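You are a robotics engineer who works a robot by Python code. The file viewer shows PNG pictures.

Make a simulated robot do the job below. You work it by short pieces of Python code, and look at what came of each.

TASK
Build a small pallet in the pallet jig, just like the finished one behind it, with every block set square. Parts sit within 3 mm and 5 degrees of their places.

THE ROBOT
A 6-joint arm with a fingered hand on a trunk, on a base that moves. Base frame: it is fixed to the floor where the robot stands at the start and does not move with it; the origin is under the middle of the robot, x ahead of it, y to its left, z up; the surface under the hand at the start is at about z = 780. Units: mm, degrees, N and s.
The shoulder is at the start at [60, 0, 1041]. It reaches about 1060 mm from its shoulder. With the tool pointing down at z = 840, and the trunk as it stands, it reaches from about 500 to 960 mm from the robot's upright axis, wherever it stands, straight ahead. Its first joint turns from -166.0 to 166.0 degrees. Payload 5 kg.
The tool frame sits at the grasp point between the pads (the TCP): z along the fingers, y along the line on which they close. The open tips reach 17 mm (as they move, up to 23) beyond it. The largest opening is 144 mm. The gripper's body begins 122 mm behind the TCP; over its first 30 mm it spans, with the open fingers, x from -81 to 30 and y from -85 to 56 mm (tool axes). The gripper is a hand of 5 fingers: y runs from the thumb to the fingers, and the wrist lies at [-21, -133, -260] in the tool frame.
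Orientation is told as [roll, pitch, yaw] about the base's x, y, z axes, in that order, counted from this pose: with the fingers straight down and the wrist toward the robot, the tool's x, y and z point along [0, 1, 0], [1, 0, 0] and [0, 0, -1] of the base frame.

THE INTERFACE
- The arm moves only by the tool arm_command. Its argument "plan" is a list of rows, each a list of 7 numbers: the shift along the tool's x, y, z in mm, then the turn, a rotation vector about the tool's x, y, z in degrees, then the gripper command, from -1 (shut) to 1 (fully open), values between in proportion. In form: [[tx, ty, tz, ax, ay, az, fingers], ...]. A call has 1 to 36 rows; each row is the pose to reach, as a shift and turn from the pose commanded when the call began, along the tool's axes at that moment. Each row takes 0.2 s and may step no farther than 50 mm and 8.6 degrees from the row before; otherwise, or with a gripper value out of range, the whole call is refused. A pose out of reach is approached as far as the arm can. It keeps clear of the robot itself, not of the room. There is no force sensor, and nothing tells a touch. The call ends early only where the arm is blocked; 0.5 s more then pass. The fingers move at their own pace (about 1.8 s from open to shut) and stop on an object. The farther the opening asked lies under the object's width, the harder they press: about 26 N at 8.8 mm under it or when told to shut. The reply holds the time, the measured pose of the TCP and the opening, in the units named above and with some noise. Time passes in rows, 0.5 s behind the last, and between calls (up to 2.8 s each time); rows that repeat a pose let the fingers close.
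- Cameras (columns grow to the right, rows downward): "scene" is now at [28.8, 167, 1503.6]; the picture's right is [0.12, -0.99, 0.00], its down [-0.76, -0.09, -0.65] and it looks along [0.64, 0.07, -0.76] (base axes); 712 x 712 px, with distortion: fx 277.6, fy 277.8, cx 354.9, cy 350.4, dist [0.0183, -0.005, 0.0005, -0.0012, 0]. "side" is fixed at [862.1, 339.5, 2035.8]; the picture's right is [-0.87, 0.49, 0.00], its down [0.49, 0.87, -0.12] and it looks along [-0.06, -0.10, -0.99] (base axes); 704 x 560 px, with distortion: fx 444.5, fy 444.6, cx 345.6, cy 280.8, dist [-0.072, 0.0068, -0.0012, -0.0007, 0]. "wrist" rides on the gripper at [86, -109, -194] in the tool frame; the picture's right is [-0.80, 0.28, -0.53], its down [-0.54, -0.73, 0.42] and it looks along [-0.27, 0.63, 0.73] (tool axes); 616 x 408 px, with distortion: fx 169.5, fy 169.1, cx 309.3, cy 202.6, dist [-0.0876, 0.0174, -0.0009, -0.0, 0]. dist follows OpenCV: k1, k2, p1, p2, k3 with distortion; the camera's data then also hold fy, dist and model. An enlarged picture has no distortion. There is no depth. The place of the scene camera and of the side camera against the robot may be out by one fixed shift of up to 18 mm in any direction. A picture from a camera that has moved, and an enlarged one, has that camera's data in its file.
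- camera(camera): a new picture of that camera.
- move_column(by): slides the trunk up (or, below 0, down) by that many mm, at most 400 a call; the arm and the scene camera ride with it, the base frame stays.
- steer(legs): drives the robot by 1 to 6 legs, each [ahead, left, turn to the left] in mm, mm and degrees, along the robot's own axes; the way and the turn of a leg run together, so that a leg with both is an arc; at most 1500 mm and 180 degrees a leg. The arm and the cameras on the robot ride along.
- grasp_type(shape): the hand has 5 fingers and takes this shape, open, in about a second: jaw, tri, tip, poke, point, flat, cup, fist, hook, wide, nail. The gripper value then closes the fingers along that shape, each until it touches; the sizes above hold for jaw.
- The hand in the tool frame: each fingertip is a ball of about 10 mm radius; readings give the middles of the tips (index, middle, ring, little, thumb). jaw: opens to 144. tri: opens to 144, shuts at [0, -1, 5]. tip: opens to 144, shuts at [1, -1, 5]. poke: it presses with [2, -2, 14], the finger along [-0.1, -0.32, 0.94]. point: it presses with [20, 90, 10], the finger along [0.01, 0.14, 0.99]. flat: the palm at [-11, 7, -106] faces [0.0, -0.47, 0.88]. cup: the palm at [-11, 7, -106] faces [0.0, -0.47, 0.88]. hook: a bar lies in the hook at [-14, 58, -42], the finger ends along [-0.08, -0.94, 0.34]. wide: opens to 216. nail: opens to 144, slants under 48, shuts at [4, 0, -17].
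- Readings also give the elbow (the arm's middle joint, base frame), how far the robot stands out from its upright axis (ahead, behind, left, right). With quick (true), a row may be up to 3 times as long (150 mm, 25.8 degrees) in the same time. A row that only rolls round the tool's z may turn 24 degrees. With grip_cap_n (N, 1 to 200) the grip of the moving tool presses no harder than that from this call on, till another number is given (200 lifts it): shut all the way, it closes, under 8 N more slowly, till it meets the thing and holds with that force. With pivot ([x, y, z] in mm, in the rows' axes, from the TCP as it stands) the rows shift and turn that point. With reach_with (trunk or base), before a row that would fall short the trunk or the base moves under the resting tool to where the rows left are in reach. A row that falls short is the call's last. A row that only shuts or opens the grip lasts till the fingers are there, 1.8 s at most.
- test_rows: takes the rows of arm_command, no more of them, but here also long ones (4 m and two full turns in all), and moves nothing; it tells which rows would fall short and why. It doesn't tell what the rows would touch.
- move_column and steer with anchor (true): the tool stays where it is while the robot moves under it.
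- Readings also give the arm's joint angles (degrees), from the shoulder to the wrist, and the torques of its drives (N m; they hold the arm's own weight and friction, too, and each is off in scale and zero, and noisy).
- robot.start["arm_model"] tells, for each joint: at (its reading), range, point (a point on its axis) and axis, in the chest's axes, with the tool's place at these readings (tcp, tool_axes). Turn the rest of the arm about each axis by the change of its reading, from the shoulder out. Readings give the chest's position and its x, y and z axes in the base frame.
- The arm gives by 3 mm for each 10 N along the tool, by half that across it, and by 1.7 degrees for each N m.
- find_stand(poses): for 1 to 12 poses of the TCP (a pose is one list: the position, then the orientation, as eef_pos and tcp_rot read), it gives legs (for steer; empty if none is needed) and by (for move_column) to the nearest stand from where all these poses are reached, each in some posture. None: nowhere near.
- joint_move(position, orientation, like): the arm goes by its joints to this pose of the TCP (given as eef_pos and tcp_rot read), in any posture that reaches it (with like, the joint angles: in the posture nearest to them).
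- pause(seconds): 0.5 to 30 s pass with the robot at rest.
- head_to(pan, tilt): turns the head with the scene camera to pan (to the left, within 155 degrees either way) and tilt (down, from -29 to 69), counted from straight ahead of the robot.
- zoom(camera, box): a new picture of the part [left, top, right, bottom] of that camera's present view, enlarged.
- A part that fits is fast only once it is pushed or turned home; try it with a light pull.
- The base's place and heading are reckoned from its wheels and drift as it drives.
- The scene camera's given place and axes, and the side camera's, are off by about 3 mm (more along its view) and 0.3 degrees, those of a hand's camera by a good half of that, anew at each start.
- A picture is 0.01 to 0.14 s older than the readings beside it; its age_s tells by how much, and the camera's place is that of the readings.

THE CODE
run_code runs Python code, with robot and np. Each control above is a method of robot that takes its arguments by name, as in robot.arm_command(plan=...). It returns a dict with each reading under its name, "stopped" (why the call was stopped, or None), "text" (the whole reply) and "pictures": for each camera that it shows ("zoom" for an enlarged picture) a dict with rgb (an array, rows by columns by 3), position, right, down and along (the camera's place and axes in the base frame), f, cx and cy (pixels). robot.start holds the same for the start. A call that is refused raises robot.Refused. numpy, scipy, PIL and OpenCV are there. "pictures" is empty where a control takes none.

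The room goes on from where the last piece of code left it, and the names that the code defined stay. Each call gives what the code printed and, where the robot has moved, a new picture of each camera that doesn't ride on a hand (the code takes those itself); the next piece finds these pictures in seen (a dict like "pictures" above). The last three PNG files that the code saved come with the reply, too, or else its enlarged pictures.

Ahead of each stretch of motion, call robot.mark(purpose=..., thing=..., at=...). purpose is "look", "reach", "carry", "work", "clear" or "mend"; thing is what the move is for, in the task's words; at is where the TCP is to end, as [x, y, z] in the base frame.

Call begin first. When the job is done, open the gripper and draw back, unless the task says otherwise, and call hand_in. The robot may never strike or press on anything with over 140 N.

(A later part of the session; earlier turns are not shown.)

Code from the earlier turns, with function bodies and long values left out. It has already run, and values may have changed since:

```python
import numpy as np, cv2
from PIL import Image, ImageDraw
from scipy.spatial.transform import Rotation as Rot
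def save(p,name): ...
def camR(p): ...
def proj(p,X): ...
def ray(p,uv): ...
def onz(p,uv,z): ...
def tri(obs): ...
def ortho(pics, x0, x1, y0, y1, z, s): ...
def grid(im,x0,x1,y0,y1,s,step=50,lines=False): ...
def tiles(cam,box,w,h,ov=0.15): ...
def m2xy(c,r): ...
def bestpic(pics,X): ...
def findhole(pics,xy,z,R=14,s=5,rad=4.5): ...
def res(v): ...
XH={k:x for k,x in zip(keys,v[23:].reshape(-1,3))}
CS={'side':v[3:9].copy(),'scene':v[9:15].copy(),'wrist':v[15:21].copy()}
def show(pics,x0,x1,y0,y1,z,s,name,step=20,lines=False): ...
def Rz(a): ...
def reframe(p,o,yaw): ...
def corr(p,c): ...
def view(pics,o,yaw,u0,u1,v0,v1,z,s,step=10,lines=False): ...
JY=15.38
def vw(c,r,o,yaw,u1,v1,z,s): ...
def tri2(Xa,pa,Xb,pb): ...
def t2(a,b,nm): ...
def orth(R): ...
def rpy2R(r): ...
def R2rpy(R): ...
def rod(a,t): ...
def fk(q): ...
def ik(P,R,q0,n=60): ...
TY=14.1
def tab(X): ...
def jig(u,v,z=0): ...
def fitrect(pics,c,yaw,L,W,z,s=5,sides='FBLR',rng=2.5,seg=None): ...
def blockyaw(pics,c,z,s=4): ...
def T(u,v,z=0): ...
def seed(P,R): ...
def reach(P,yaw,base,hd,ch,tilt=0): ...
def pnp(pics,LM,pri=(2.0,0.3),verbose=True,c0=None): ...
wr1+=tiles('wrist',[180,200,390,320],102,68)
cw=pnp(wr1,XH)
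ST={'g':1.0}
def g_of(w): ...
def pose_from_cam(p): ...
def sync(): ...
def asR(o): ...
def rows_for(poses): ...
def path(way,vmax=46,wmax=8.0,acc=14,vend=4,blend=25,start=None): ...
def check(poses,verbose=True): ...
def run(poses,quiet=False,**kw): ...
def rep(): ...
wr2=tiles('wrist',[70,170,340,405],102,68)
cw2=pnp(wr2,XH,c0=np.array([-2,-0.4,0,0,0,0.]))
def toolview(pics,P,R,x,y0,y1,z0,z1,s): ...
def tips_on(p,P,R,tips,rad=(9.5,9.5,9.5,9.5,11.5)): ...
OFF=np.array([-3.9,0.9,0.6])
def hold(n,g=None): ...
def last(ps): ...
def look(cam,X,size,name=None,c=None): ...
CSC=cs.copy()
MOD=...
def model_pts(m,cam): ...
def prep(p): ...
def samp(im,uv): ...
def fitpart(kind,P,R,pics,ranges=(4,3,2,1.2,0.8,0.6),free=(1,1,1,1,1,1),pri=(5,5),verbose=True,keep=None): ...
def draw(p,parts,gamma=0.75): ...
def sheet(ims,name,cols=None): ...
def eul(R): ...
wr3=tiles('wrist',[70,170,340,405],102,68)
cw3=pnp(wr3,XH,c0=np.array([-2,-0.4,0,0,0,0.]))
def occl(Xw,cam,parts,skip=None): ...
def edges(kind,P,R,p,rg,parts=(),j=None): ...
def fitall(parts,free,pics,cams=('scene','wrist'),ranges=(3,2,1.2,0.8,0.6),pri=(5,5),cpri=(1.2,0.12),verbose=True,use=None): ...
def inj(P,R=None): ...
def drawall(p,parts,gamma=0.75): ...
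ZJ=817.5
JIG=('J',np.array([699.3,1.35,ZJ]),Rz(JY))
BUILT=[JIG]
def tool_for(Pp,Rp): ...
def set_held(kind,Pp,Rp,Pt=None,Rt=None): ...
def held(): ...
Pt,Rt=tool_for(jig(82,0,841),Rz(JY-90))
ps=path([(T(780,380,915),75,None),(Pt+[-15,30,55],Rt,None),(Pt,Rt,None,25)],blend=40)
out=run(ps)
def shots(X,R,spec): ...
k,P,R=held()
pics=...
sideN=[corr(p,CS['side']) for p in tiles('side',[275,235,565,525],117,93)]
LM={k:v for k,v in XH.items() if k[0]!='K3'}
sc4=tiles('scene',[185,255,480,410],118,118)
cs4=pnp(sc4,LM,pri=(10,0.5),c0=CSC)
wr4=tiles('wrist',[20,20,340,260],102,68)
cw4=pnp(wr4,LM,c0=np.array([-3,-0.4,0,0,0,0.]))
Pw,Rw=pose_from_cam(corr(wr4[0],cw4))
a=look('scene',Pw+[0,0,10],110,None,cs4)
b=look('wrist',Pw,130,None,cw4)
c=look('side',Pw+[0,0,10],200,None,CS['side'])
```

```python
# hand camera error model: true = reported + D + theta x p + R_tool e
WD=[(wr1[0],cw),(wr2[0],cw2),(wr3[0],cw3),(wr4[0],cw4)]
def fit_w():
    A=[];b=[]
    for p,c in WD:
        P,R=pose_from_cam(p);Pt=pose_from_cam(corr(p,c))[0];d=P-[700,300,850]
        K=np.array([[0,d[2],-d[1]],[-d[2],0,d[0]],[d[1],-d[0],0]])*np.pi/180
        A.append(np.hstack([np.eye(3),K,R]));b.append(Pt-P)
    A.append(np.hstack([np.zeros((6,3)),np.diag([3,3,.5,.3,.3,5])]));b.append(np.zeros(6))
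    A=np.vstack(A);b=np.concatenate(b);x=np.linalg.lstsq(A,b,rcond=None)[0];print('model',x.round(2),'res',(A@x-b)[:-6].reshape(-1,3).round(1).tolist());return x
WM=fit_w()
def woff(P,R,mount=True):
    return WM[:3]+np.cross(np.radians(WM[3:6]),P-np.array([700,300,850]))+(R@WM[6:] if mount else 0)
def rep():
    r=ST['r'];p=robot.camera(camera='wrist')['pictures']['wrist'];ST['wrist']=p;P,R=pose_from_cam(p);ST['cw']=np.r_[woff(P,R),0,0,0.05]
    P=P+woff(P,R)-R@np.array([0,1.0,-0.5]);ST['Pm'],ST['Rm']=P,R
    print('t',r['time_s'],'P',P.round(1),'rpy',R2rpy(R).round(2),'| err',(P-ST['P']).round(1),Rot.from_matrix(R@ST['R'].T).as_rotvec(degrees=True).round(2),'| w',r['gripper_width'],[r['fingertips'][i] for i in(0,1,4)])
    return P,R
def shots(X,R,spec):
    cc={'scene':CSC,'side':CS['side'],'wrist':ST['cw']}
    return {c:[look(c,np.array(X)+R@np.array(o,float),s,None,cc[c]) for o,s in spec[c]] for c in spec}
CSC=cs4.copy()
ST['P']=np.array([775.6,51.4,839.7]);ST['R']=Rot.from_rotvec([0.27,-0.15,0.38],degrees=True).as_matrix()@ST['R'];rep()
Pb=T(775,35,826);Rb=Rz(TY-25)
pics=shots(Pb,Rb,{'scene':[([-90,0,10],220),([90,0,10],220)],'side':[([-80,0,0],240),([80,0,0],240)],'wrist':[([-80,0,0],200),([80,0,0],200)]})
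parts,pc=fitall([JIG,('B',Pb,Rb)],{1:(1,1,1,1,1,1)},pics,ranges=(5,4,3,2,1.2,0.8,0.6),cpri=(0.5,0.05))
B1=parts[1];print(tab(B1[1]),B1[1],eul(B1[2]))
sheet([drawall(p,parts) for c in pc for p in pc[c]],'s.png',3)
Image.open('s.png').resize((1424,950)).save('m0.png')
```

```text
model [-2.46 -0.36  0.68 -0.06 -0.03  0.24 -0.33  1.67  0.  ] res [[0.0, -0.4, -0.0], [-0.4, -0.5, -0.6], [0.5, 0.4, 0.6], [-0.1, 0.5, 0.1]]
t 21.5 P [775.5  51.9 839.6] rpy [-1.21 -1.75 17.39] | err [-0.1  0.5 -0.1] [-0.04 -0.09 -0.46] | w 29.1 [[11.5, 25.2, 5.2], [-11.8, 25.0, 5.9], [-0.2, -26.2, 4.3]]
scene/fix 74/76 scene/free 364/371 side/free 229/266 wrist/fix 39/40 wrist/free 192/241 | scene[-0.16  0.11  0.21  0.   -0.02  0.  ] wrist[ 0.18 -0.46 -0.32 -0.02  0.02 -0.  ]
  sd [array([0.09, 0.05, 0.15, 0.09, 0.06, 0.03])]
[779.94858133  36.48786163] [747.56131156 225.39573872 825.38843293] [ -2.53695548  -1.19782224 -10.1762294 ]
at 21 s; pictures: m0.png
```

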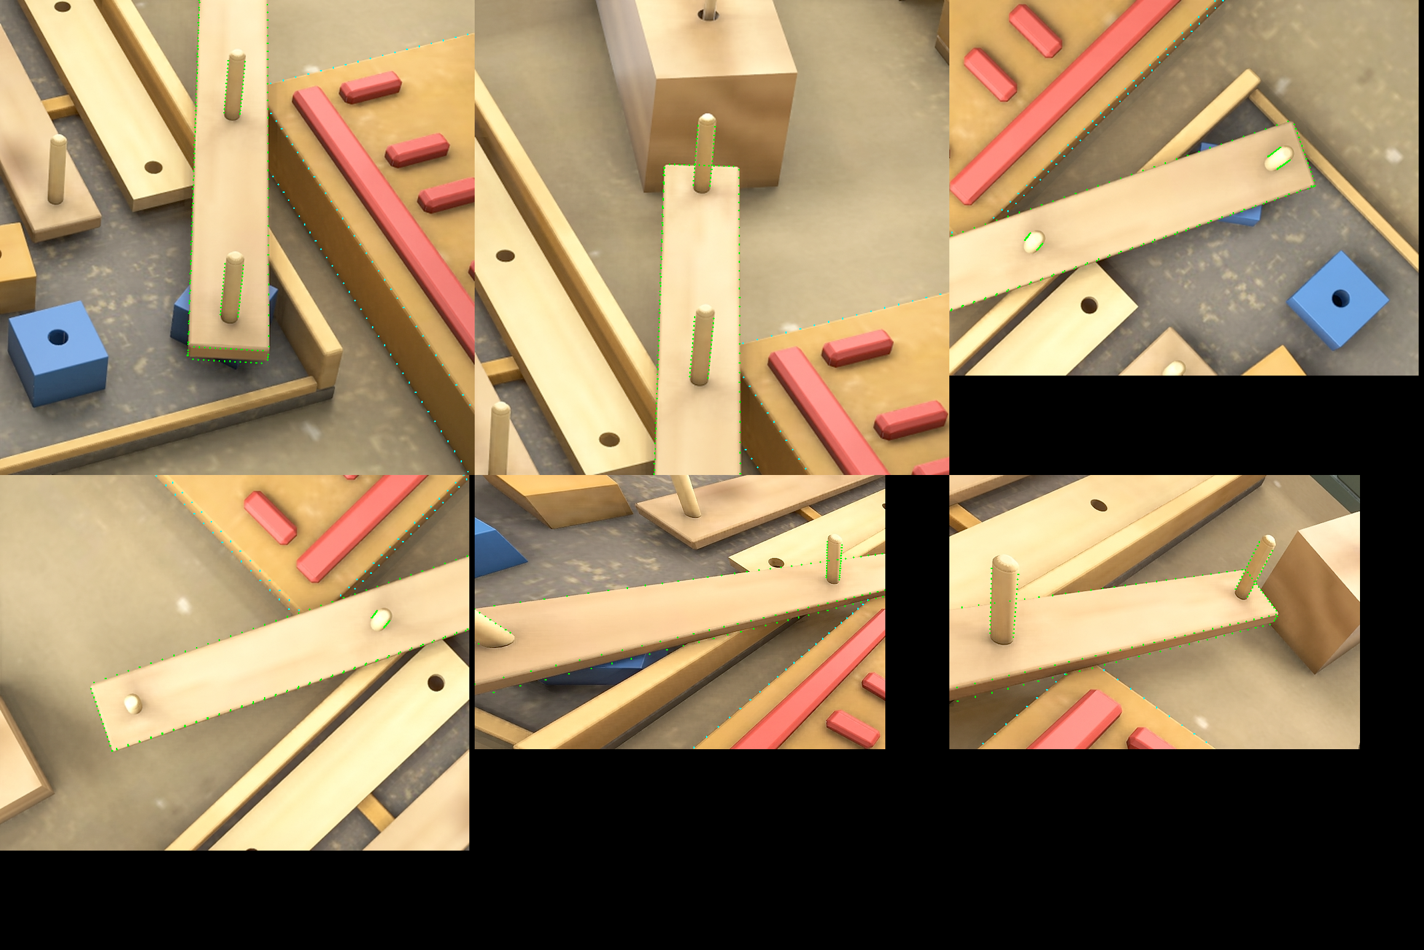

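View /workdir/runs/start0/m0.png

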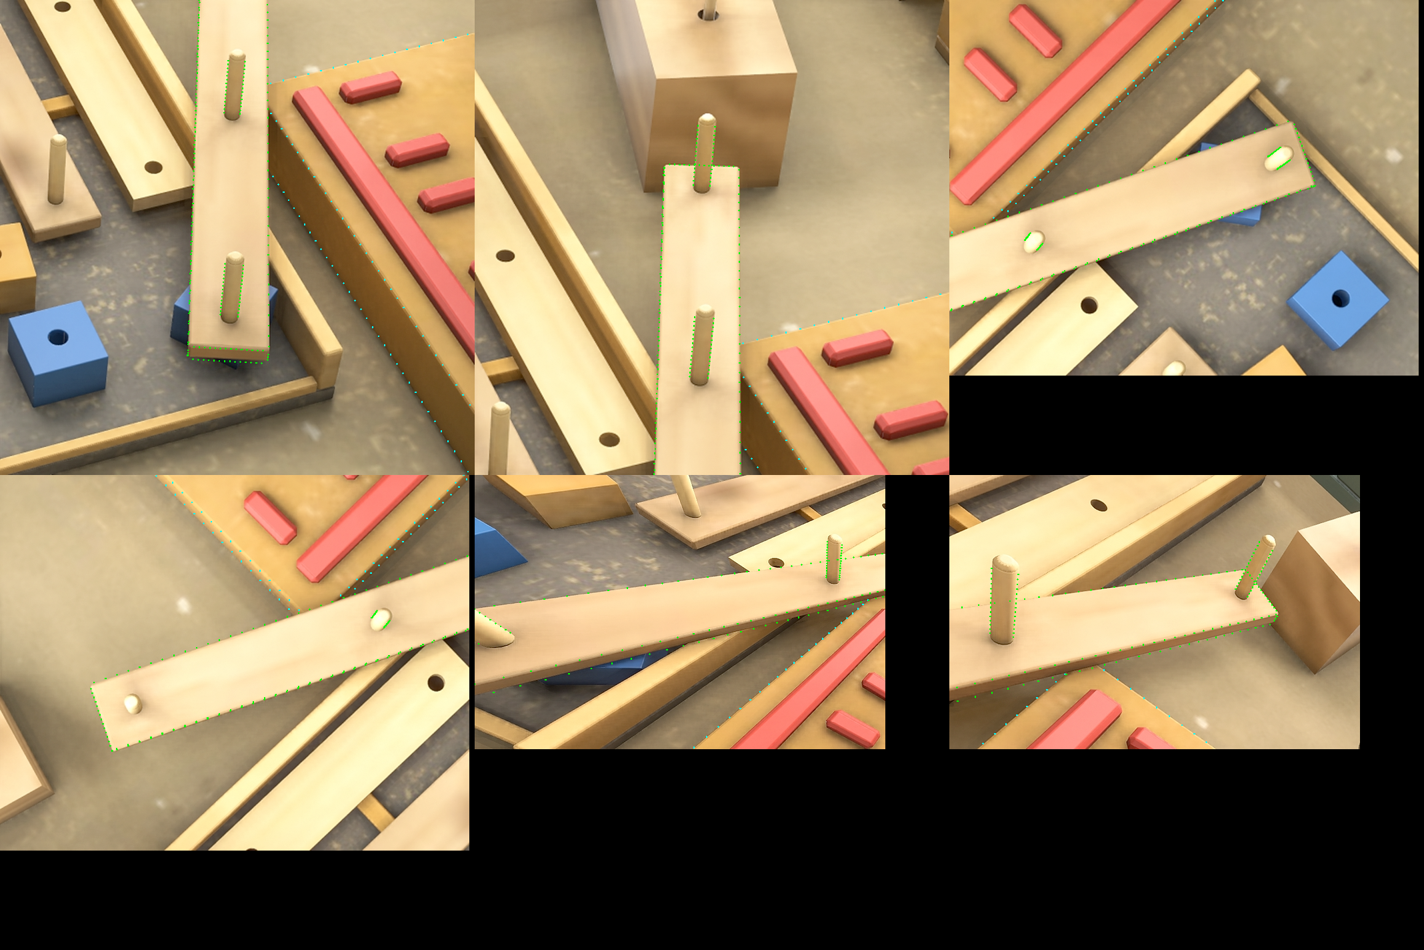

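```python
FLIP={+1:np.array([[-1,0,0],[0,1,0],[0,0,-1.]]).T,-1:np.array([[1,0,0],[0,-1,0],[0,0,-1.]]).T}  # tool axes in the part frame: +1 fingers on the part's +y side
Rp=Rot.from_euler('xyz',[-1.5,-1.2,-10.2],degrees=True).as_matrix()
Pg=B1[1]+B1[2]@[-42,0,-0.2];Rg=Rp@FLIP[1];print(Pg,R2rpy(Rg))
robot.mark(purpose='mend',thing='bottom board that slipped',at=list(map(float,Pg)))
ps=path([(ST['P']+[-5,15,65],None,g_of(44)),(Pg+[0,0,80],Rg,None),(Pg,None,None,25)],blend=25)
check(ps);out=run(ps)
a=look('scene',Pg,150,None,CSC);b=look('wrist',Pg,150,None,ST['cw'])
sheet([Image.fromarray(a['rgb']),Image.fromarray(b['rgb'])],'s.png');save(np.array(Image.open('s.png')),'m0.png')
```

```text
[706.23359444 232.80507486 824.31068701] [-1.20041123  1.49967095 79.76857919]
rows 15 min sv 86 max dq 7.6 err 0.0 q [  33.   34.   87.   15.   81. -140.]
t 25.0 P [705.5 234.6 824.9] rpy [-1.11  1.65 79.31] | err [-0.8  1.8  0.6] [-0.13  0.11 -0.46] | w 41.9 [[12.2, 32.8, 5.7], [-12.3, 32.7, 6.0], [0.0, -34.4, 4.1]]
at 25 s; pictures: scene, side, s.png, m0.png
```

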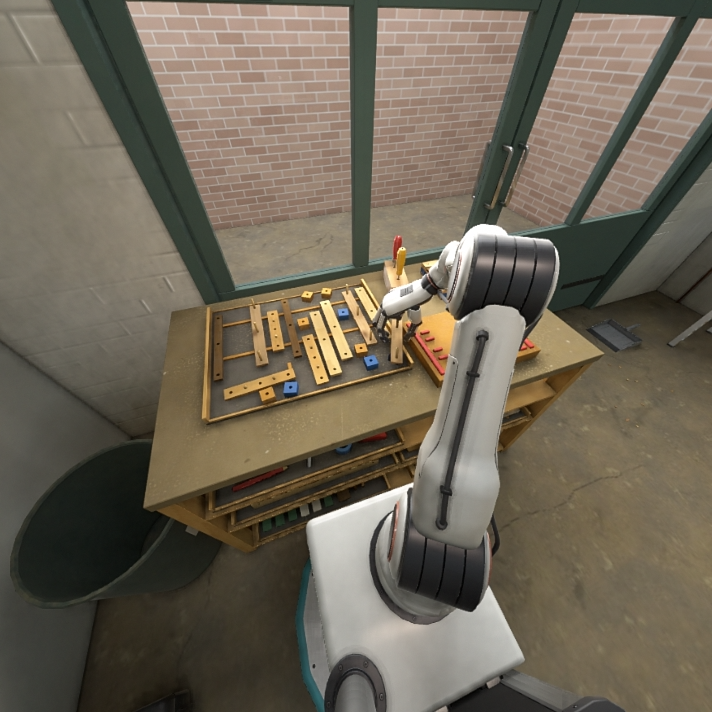

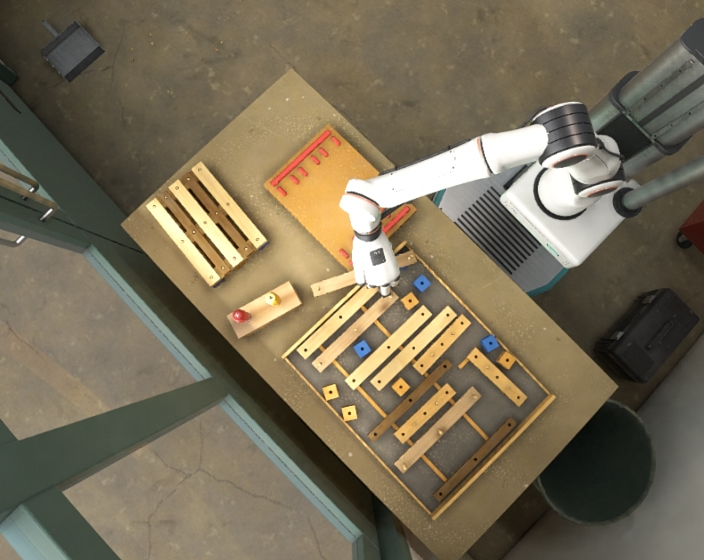

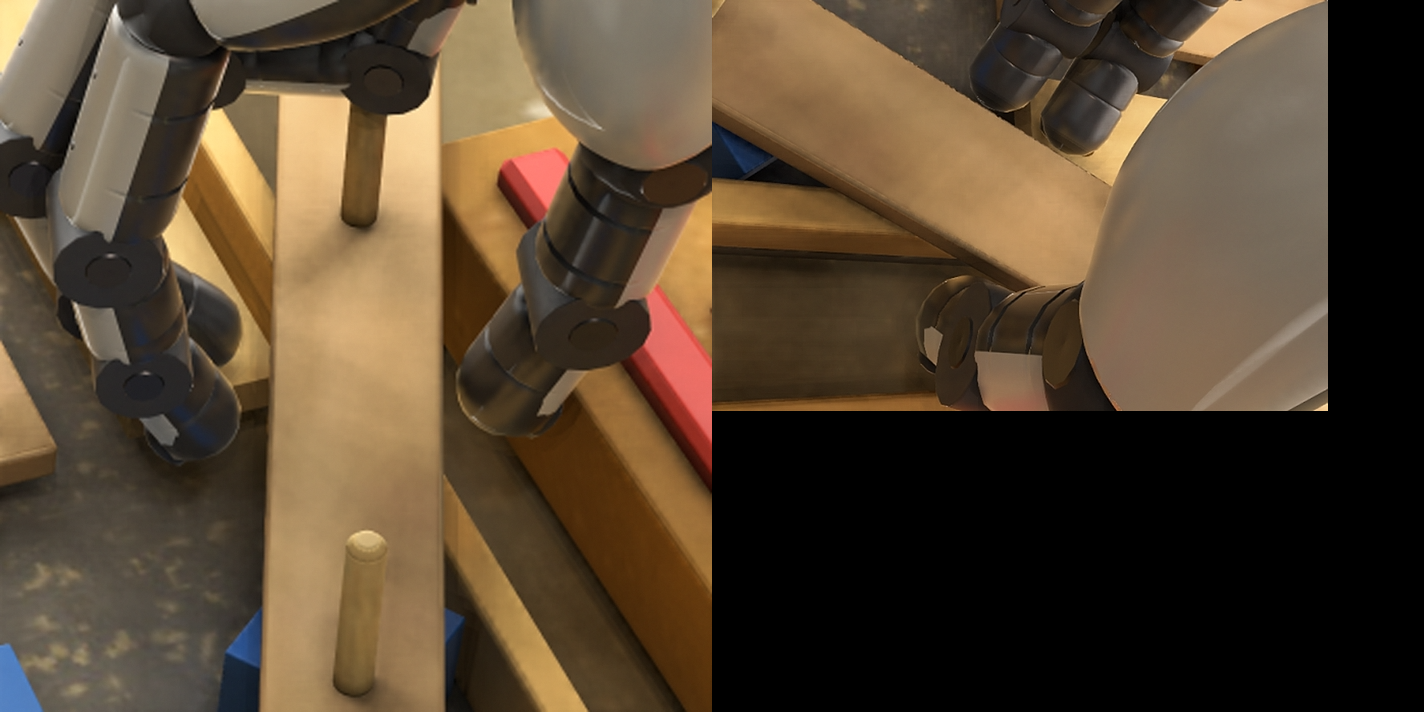

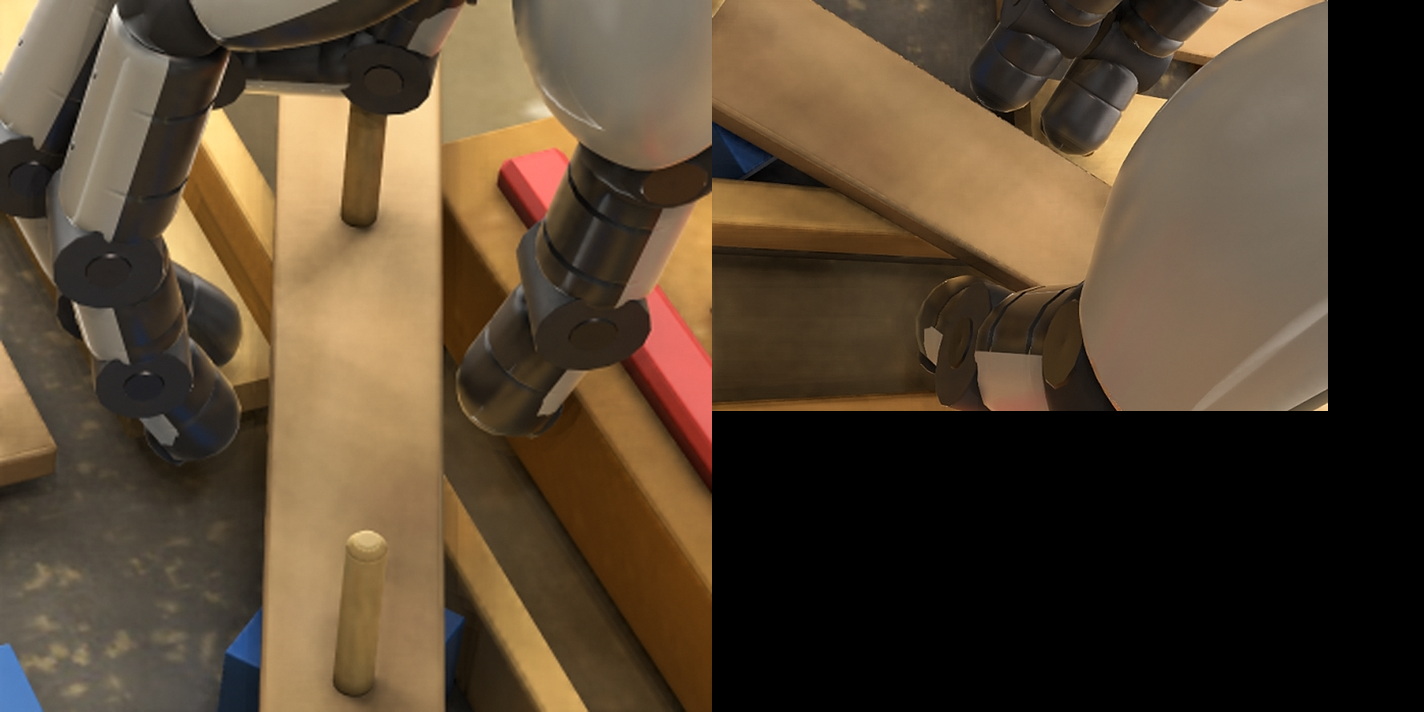

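```python
P=ST['P']+[0.3,-1.8,-0.7]
out=run([(P,ST['R'],ST['g']),(P,ST['R'],-1.0),(P,ST['R'],-1.0)])
def inhand(kind,Pp,Rp,spec=None,name=None,ranges=(3,2,1.2,0.8,0.6)):
    """pose of the held part in the tool frame, from the hand camera alone"""
    Pm,Rm=ST['Pm'],ST['Rm'];L=MOD[kind]['L']/2
    spec=spec or ([([-L*0.75,0,5],150),([0,0,5],150),([L*0.75,0,5],170)] if L>30 else [([0,0,-10],100)])
    pics=shots(Pp,Rp,{'wrist':spec})
    parts,pc=fitall([(kind,Pp,Rp)],{0:(1,1,1,1,1,1)},pics,cams=(),ranges=ranges,verbose=False)
    k,P,R=parts[0];sg=1 if (Rm.T@R)[0,0]<0 else -1
    print('  in tool',(Rm.T@(P-Pm)).round(2),'rot',eul(FLIP[sg]@Rm.T@R).round(2))
    if name:sheet([drawall(p,parts) for p in pc['wrist']],'s.png');Image.open('s.png').save(name)
    return P,R
Pb,Rb=inhand(*B1)
ps=path([(ST['P']+[0,0,12],None,None,8)],blend=0);out=run(ps)
Pb,Rb=inhand('B',Pb+[0,0,12],Rb)
ST['r']=robot.pause(seconds=1.5);rep()
Pb,Rb=inhand('B',Pb,Rb,name='m0.png')
look('scene',ST['P'],150,'m1.png',CSC);
```

```text
t 27.4 P [705.9 232.9 823.4] rpy [-1.14  1.58 79.36] | err [-0.6  1.9 -0.2] [-0.07  0.07 -0.41] | w 29.2 [[11.5, 24.8, 6.5], [-12.5, 26.1, 4.3], [-0.1, -26.2, 3.9]]
  in tool [-42.41  -0.    -1.6 ] rot [-0.98  0.21  0.86]
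t 28.2 P [706.6 232.5 835.7] rpy [-1.13  1.69 79.3 ] | err [0.1 1.5 0.1] [-0.17  0.11 -0.47] | w 29.2 [[11.5, 24.8, 6.5], [-12.5, 26.1, 4.3], [-0.1, -26.2, 3.9]]
  in tool [-42.48   0.55  -0.71] rot [-1.09  0.1   0.57]
t 29.7 P [706.7 232.5 835.9] rpy [-1.11  1.67 79.28] | err [0.2 1.5 0.2] [-0.15  0.12 -0.49] | w 29.2 [[11.5, 24.8, 6.5], [-12.5, 26.1, 4.3], [-0.1, -26.2, 3.9]]
  in tool [-42.46   0.21  -1.21] rot [-1.03  0.29  0.73]
at 30 s; pictures: scene, side, s.png, m0.png, m1.png
```

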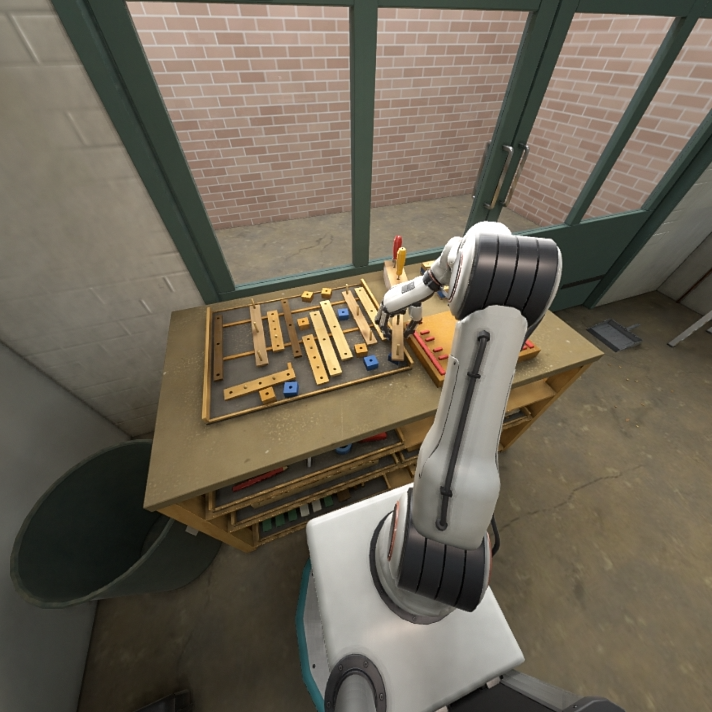

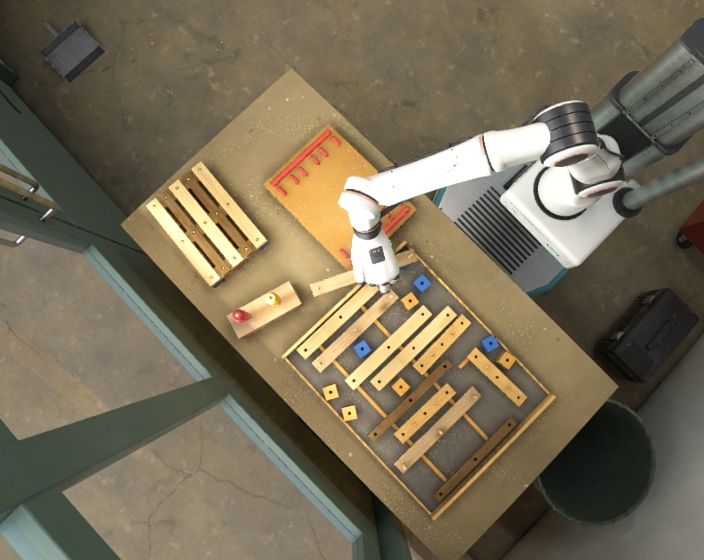

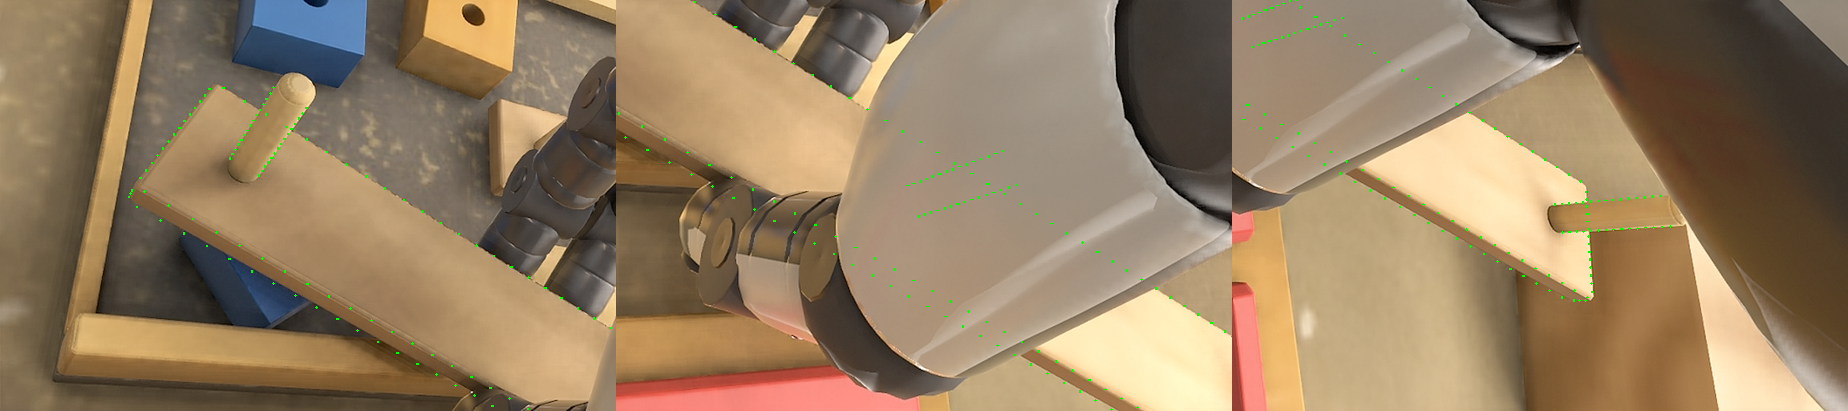

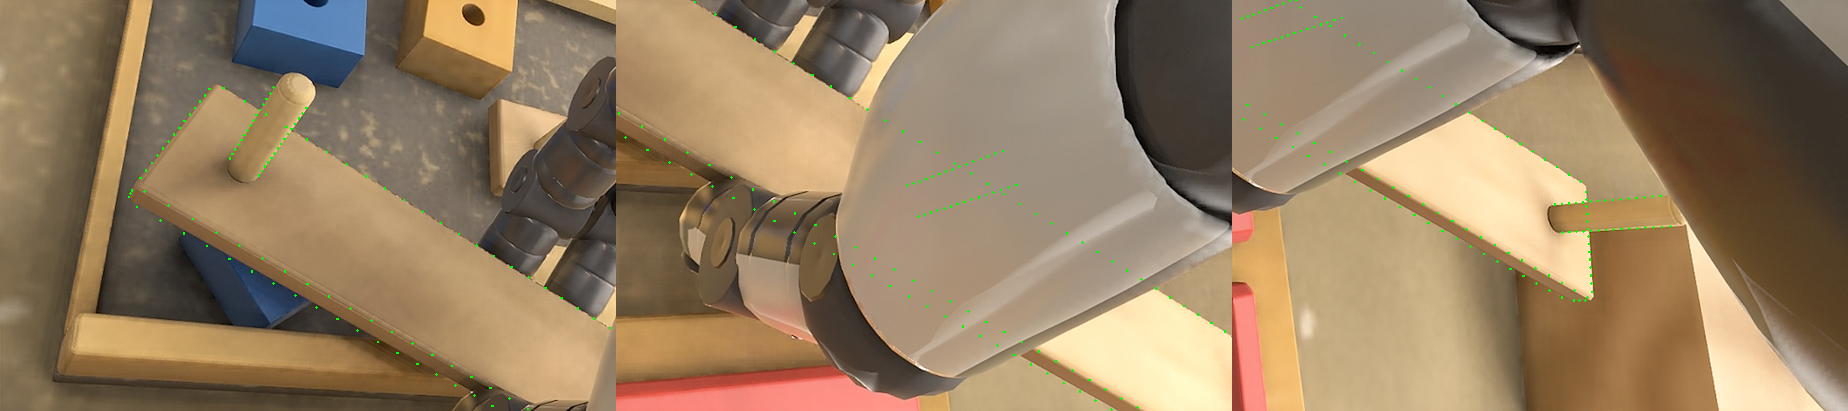

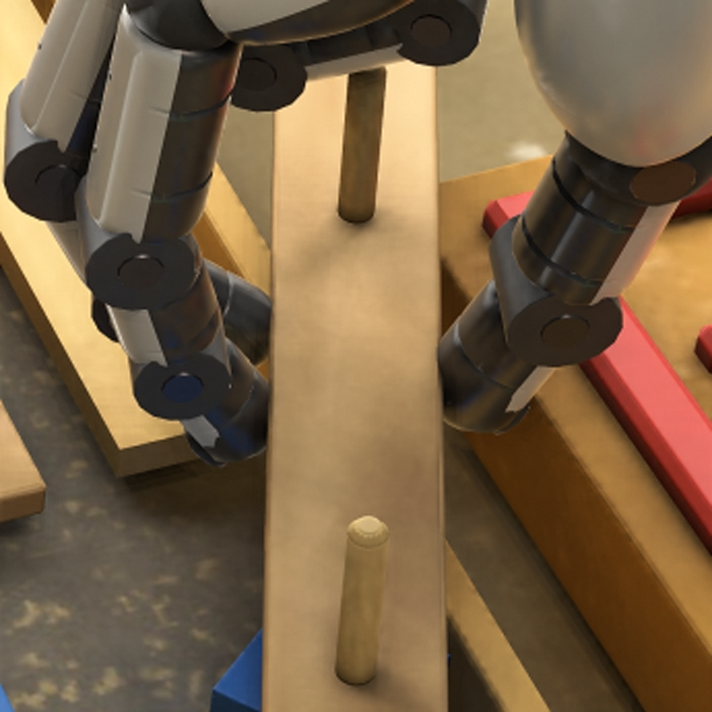

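```python
def set_held2(kind,Pp,Rp):
    ST['hk']=kind;ST['hP']=ST['R'].T@(Pp-ST['Pm']);ST['hR']=ST['R'].T@Rp
set_held2('B',Pb,Rb)
Pt,Rt=tool_for(jig(82,0,843),Rz(JY-90));print(Pt,R2rpy(Rt))
robot.mark(purpose='carry',thing='bottom board',at=list(map(float,Pt-[0,0,10])))
ps=path([(ST['P']+[0,-10,35],None,None),(Pt+[0,0,28],Rt,None),(Pt,Rt,None,20)],blend=20)
check(ps);out=run(ps)
def measure(spec=None,name='m0.png',ranges=(4,3,2,1.2,0.8,0.6),use=None,free=(1,1,1,1,1,1)):
    k,P,R=held();P=P+ST['Pm']-ST['P'];L=MOD[k]['L']/2
    if spec is None:
        spec={'scene':[([-L*.6,0,-10],240),([L*.6,0,-10],240)],'side':[([-L*.6,0,0],260),([L*.6,0,0],260)],'wrist':[([-L*.8,0,-5],170),([L*.8,0,-5],200)]} if L>30 else {'scene':[([0,0,-20],240)],'side':[([0,0,0],260)],'wrist':[([0,0,-20],150)]}
    pics=shots(P,R,spec);n=len(BUILT)
    parts,pc=fitall(BUILT+[(k,P,R)],{n:free},pics,ranges=ranges,use=use,cpri=(0.7,0.07))
    k,P,R=parts[-1];q,e=inj(P,R);print('  held in jig',q.round(2),e.round(2))
    set_held(k,P,R);ST['pc']=pc
    ims=[drawall(p,parts) for c in pc for p in pc[c]];sheet(ims,'/tmp/s.png',3);I=Image.open('/tmp/s.png');s=min(1,1600/I.size[0]);I.resize((int(I.size[0]*s),int(I.size[1]*s)),Image.LANCZOS).save(name)
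    return P,R
Pb,Rb=measure()
```

```text
[767.29536176  63.94267028 841.57878184] [-0.38384349 -1.21477593 15.13099486]
rows 13 min sv 83 max dq 6.8 err 0.0 q [ 44.  31.  91.  33.  44. -88.]
t 32.8 P [767.2  63.  841.6] rpy [-0.16 -0.84 14.8 ] | err [-0.1 -1.   0.1] [ 0.12  0.41 -0.32] | w 29.8 [[11.5, 24.8, 6.5], [-12.5, 26.1, 4.3], [-1.1, -25.6, 4.1]]
scene/fix 70/71 scene/free 184/197 side/free 164/178 wrist/fix 31/43 wrist/free 179/194 | scene[ 0.03  0.11  0.09  0.03 -0.03 -0.03] wrist[ 0.24 -0.1  -0.38  0.05  0.02  0.04]
  sd [array([0.09, 0.06, 0.13, 0.17, 0.06, 0.02])]
  held in jig [ 82.13  -1.23 843.32] [ -1.48   0.69 -89.56]
at 33 s; pictures: scene, side, m0.png
```

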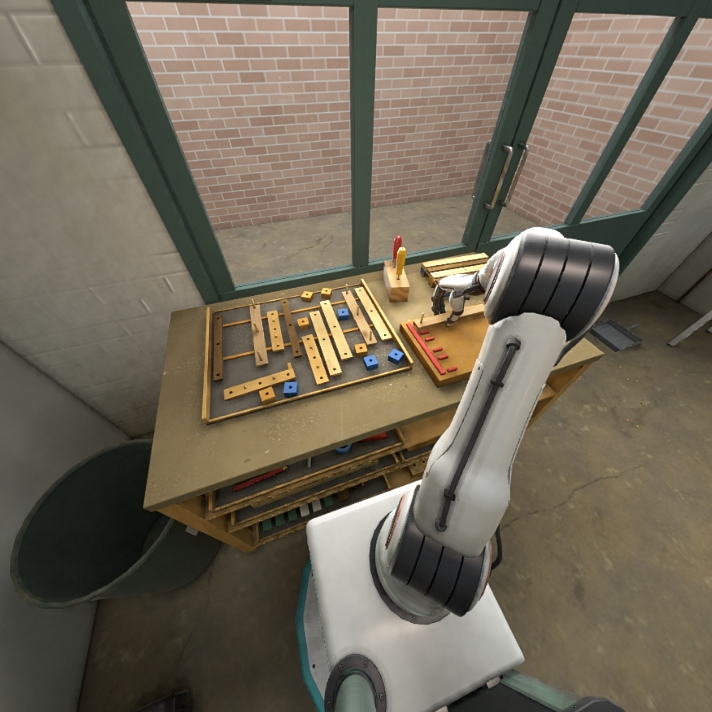

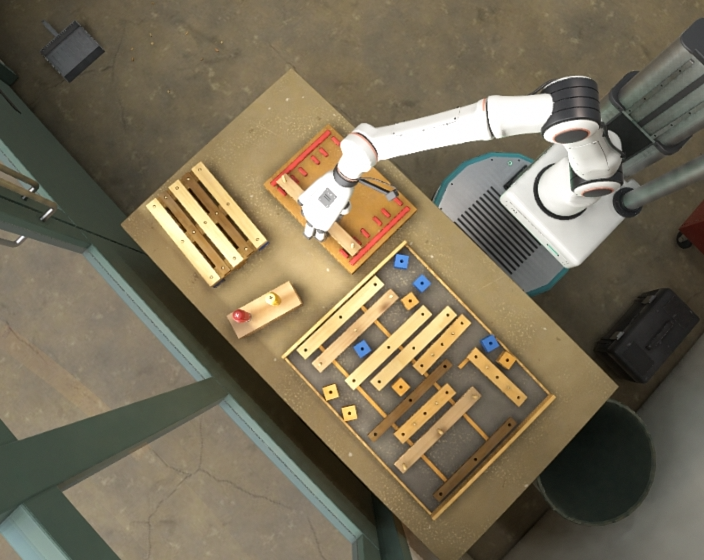

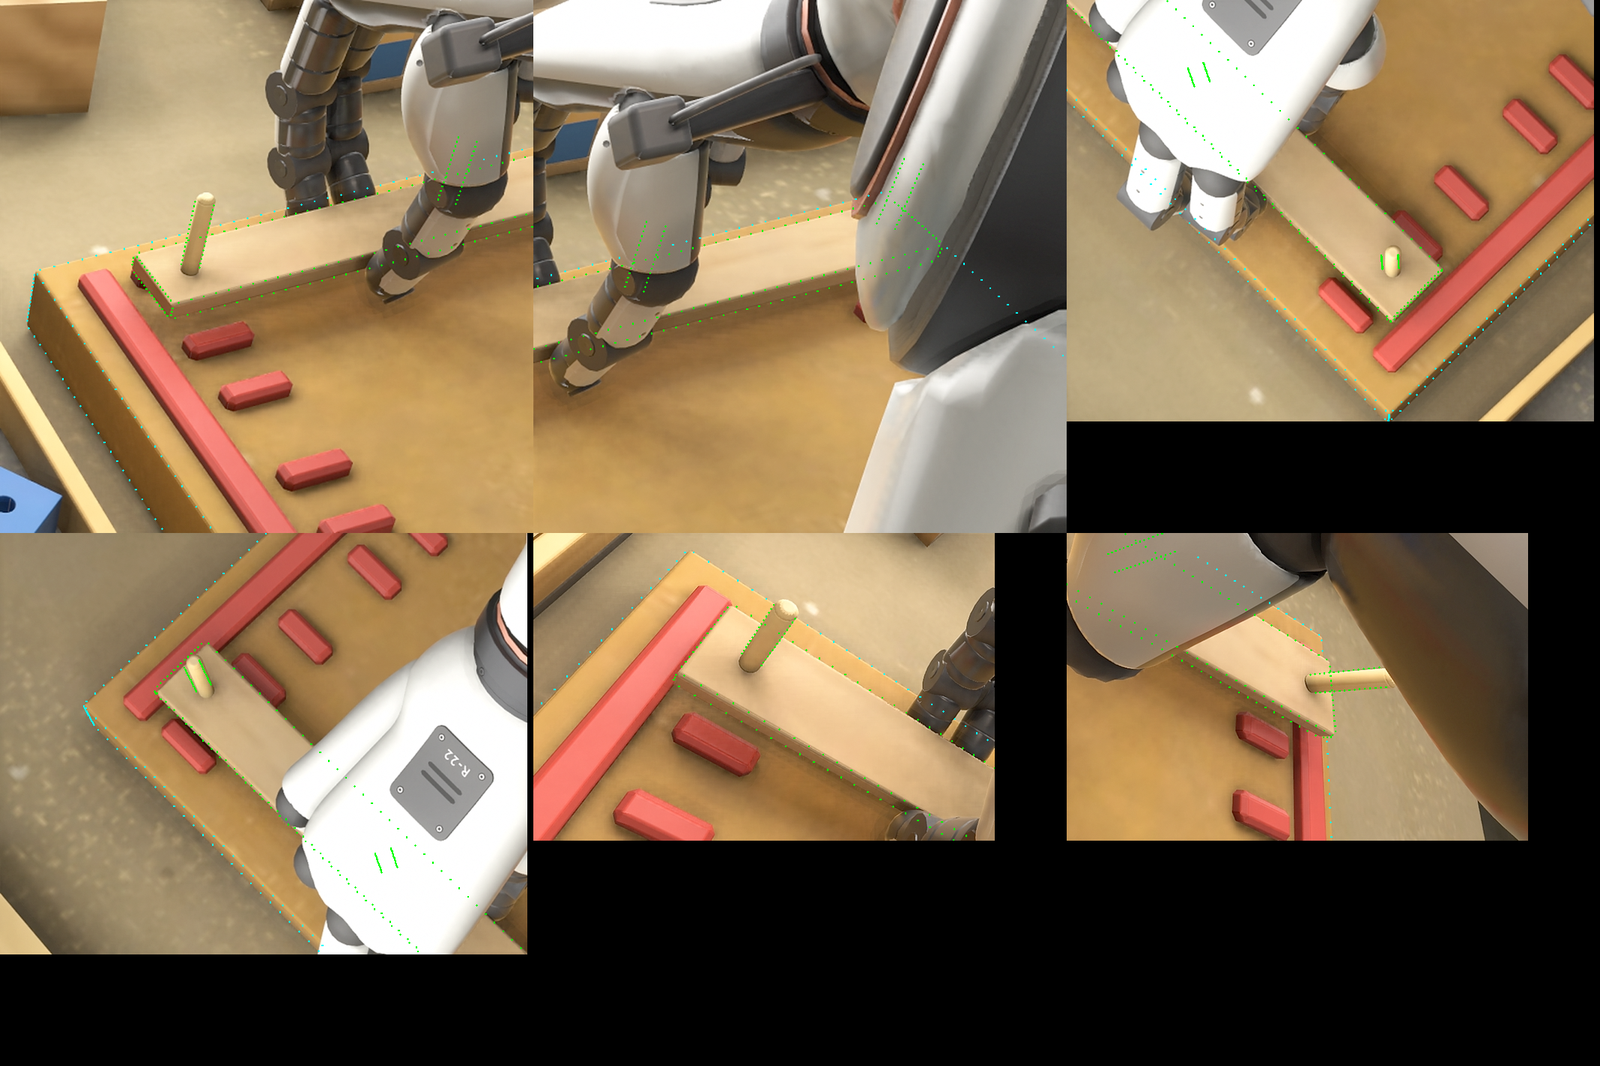

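```python
Pt,Rt=tool_for(jig(82,0,835.5),Rz(JY-90));print(Pt,R2rpy(Rt))
ps=path([(Pt+[0,0,4],Rt,None,5),(Pt,Rt,None,4)],blend=1,vend=2)
out=run(ps)
Pb,Rb=measure()
```

```text
[767.22773782  65.17506608 833.24352907] [-1.05935626 -2.69953418 14.70169148]
t 33.6 P [768.   65.9 836.3] rpy [-1.18 -2.53 14.47] | err [0.8 0.7 3.1] [-0.16  0.13 -0.23] | w 29.8 [[11.5, 24.8, 6.5], [-12.5, 26.1, 4.3], [-1.1, -25.6, 4.1]]
scene/fix 66/69 scene/free 167/183 side/free 162/178 wrist/fix 35/45 wrist/free 187/194 | scene[ 0.22  0.05  0.11  0.05 -0.03 -0.03] wrist[-0.01 -1.16 -0.24  0.01  0.03  0.02]
  sd [array([0.08, 0.07, 0.13, 0.17, 0.06, 0.03])]
  held in jig [ 82.68   0.24 838.76] [  0.54  -0.24 -89.81]
at 34 s; pictures: scene, side, m0.png
```

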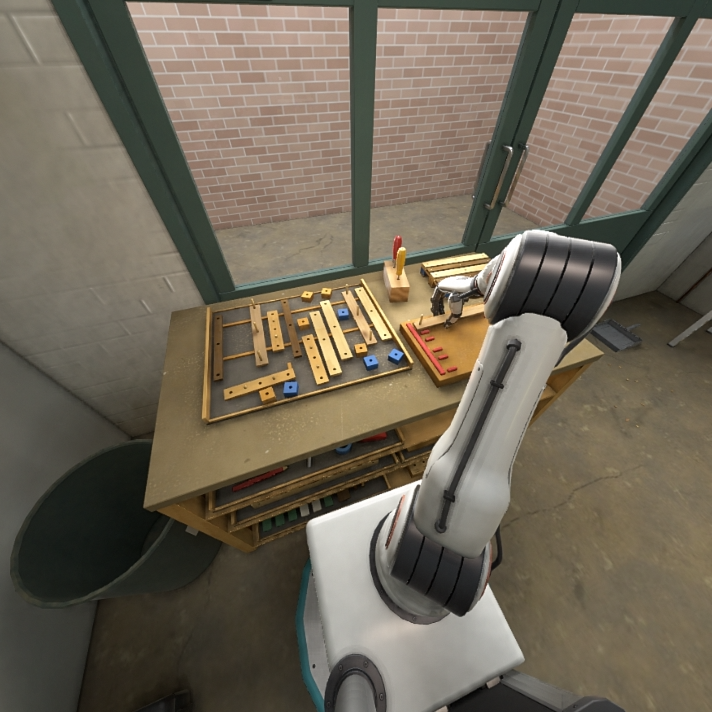

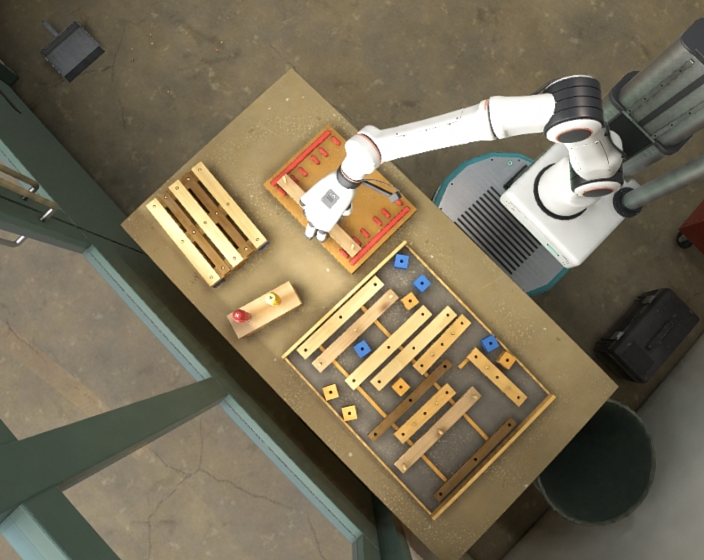

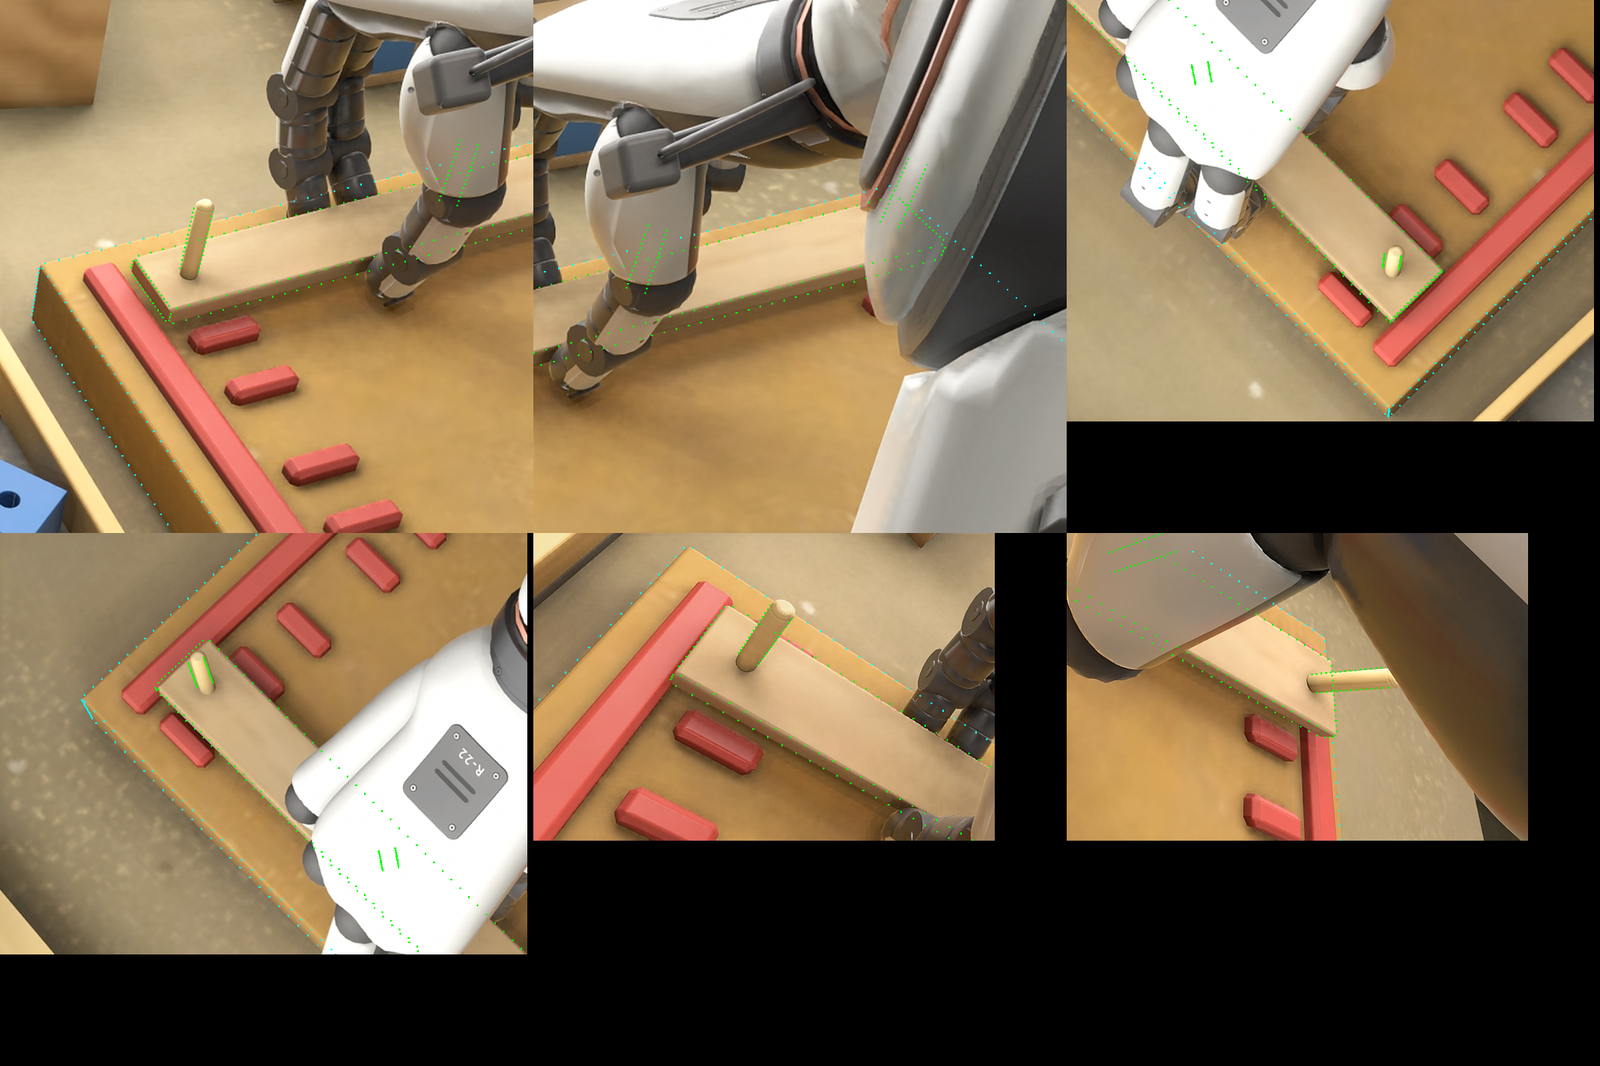

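```python
a=look('scene',ST['Pm']+ST['Rm']@[0,-10,8],100,None,CSC);b=look('wrist',ST['Pm']+ST['Rm']@[0,-20,8],100,None,ST['cw'])
sheet([tips_on(p,ST['Pm'],ST['Rm'],ST['r']['fingertips'],rad=(10,10,10,10,10)) for p in(a,b)],'/tmp/s.png');Image.open('/tmp/s.png').save('m1.png')
print(ST['r']['joint torques'])
robot.mark(purpose='clear',thing='bottom board',at=list(map(float,ST['P'])))
P=ST['P']+Rz(JY)@[-0.4,0,3.0]
out=run([(P,ST['R'],-1),(P,ST['R'],g_of(45)),(P,ST['R'],g_of(45))])
print(ST['r']['joint torques'])
def settled(kind,P,R,name='m0.png',free=(1,1,1,1,1,1),spec=None,ranges=(3,2,1.2,0.8,0.6),use=None):
    L=MOD[kind]['L']/2
    if spec is None:spec={'scene':[([-L*.6,0,-10],240),([L*.6,0,-10],240)],'side':[([-L*.6,0,0],260),([L*.6,0,0],260)],'wrist':[([-L*.8,0,-5],170),([L*.8,0,-5],200)]} if L>30 else {'scene':[([0,0,-10],240)],'side':[([0,0,0],260)],'wrist':[([0,0,-10],150)]}
    pics=shots(P,R,spec);n=len(BUILT)
    parts,pc=fitall(BUILT+[(kind,P,R)],{n:free},pics,ranges=ranges,cpri=(0.7,0.07),use=use)
    q,e=inj(*parts[-1][1:]);print('  placed in jig',q.round(2),e.round(2));ST['pc']=pc
    ims=[drawall(p,parts) for c in pc for p in pc[c]];sheet(ims,'/tmp/s.png',3);I=Image.open('/tmp/s.png');s=min(1,1600/I.size[0]);I.resize((int(I.size[0]*s),int(I.size[1]*s)),Image.LANCZOS).save(name)
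    return parts[-1]
pl=settled('B',jig(82,0,826.5),Rz(JY-90))
```

```text
[-0.63, -28.34, 1.12, -14.61, 1.18, 0.0, 0.13]
t 35.4 P [768.3  65.5 838.7] rpy [-1.1  -2.44 14.54] | err [1.5 0.5 2.4] [-0.1   0.24 -0.16] | w 46.7 [[12.8, 32.1, 6.4], [-11.2, 33.3, 5.8], [0.2, -35.7, 3.0]]
[-0.42, -30.54, 0.71, -15.02, 1.25, 0.44, 0.22]
scene/fix 72/72 scene/free 197/220 side/free 183/199 wrist/fix 36/39 wrist/free 180/183 | scene[ 0.18  0.09  0.07  0.03 -0.03 -0.02] wrist[-1.14 -0.58 -0.96 -0.01  0.04 -0.04]
  sd [array([0.08, 0.05, 0.12, 0.12, 0.05, 0.02])]
  placed in jig [ 82.06   0.68 828.81] [ -0.17   0.75 -90.15]
at 35 s; pictures: scene, side, m1.png, m0.png
```

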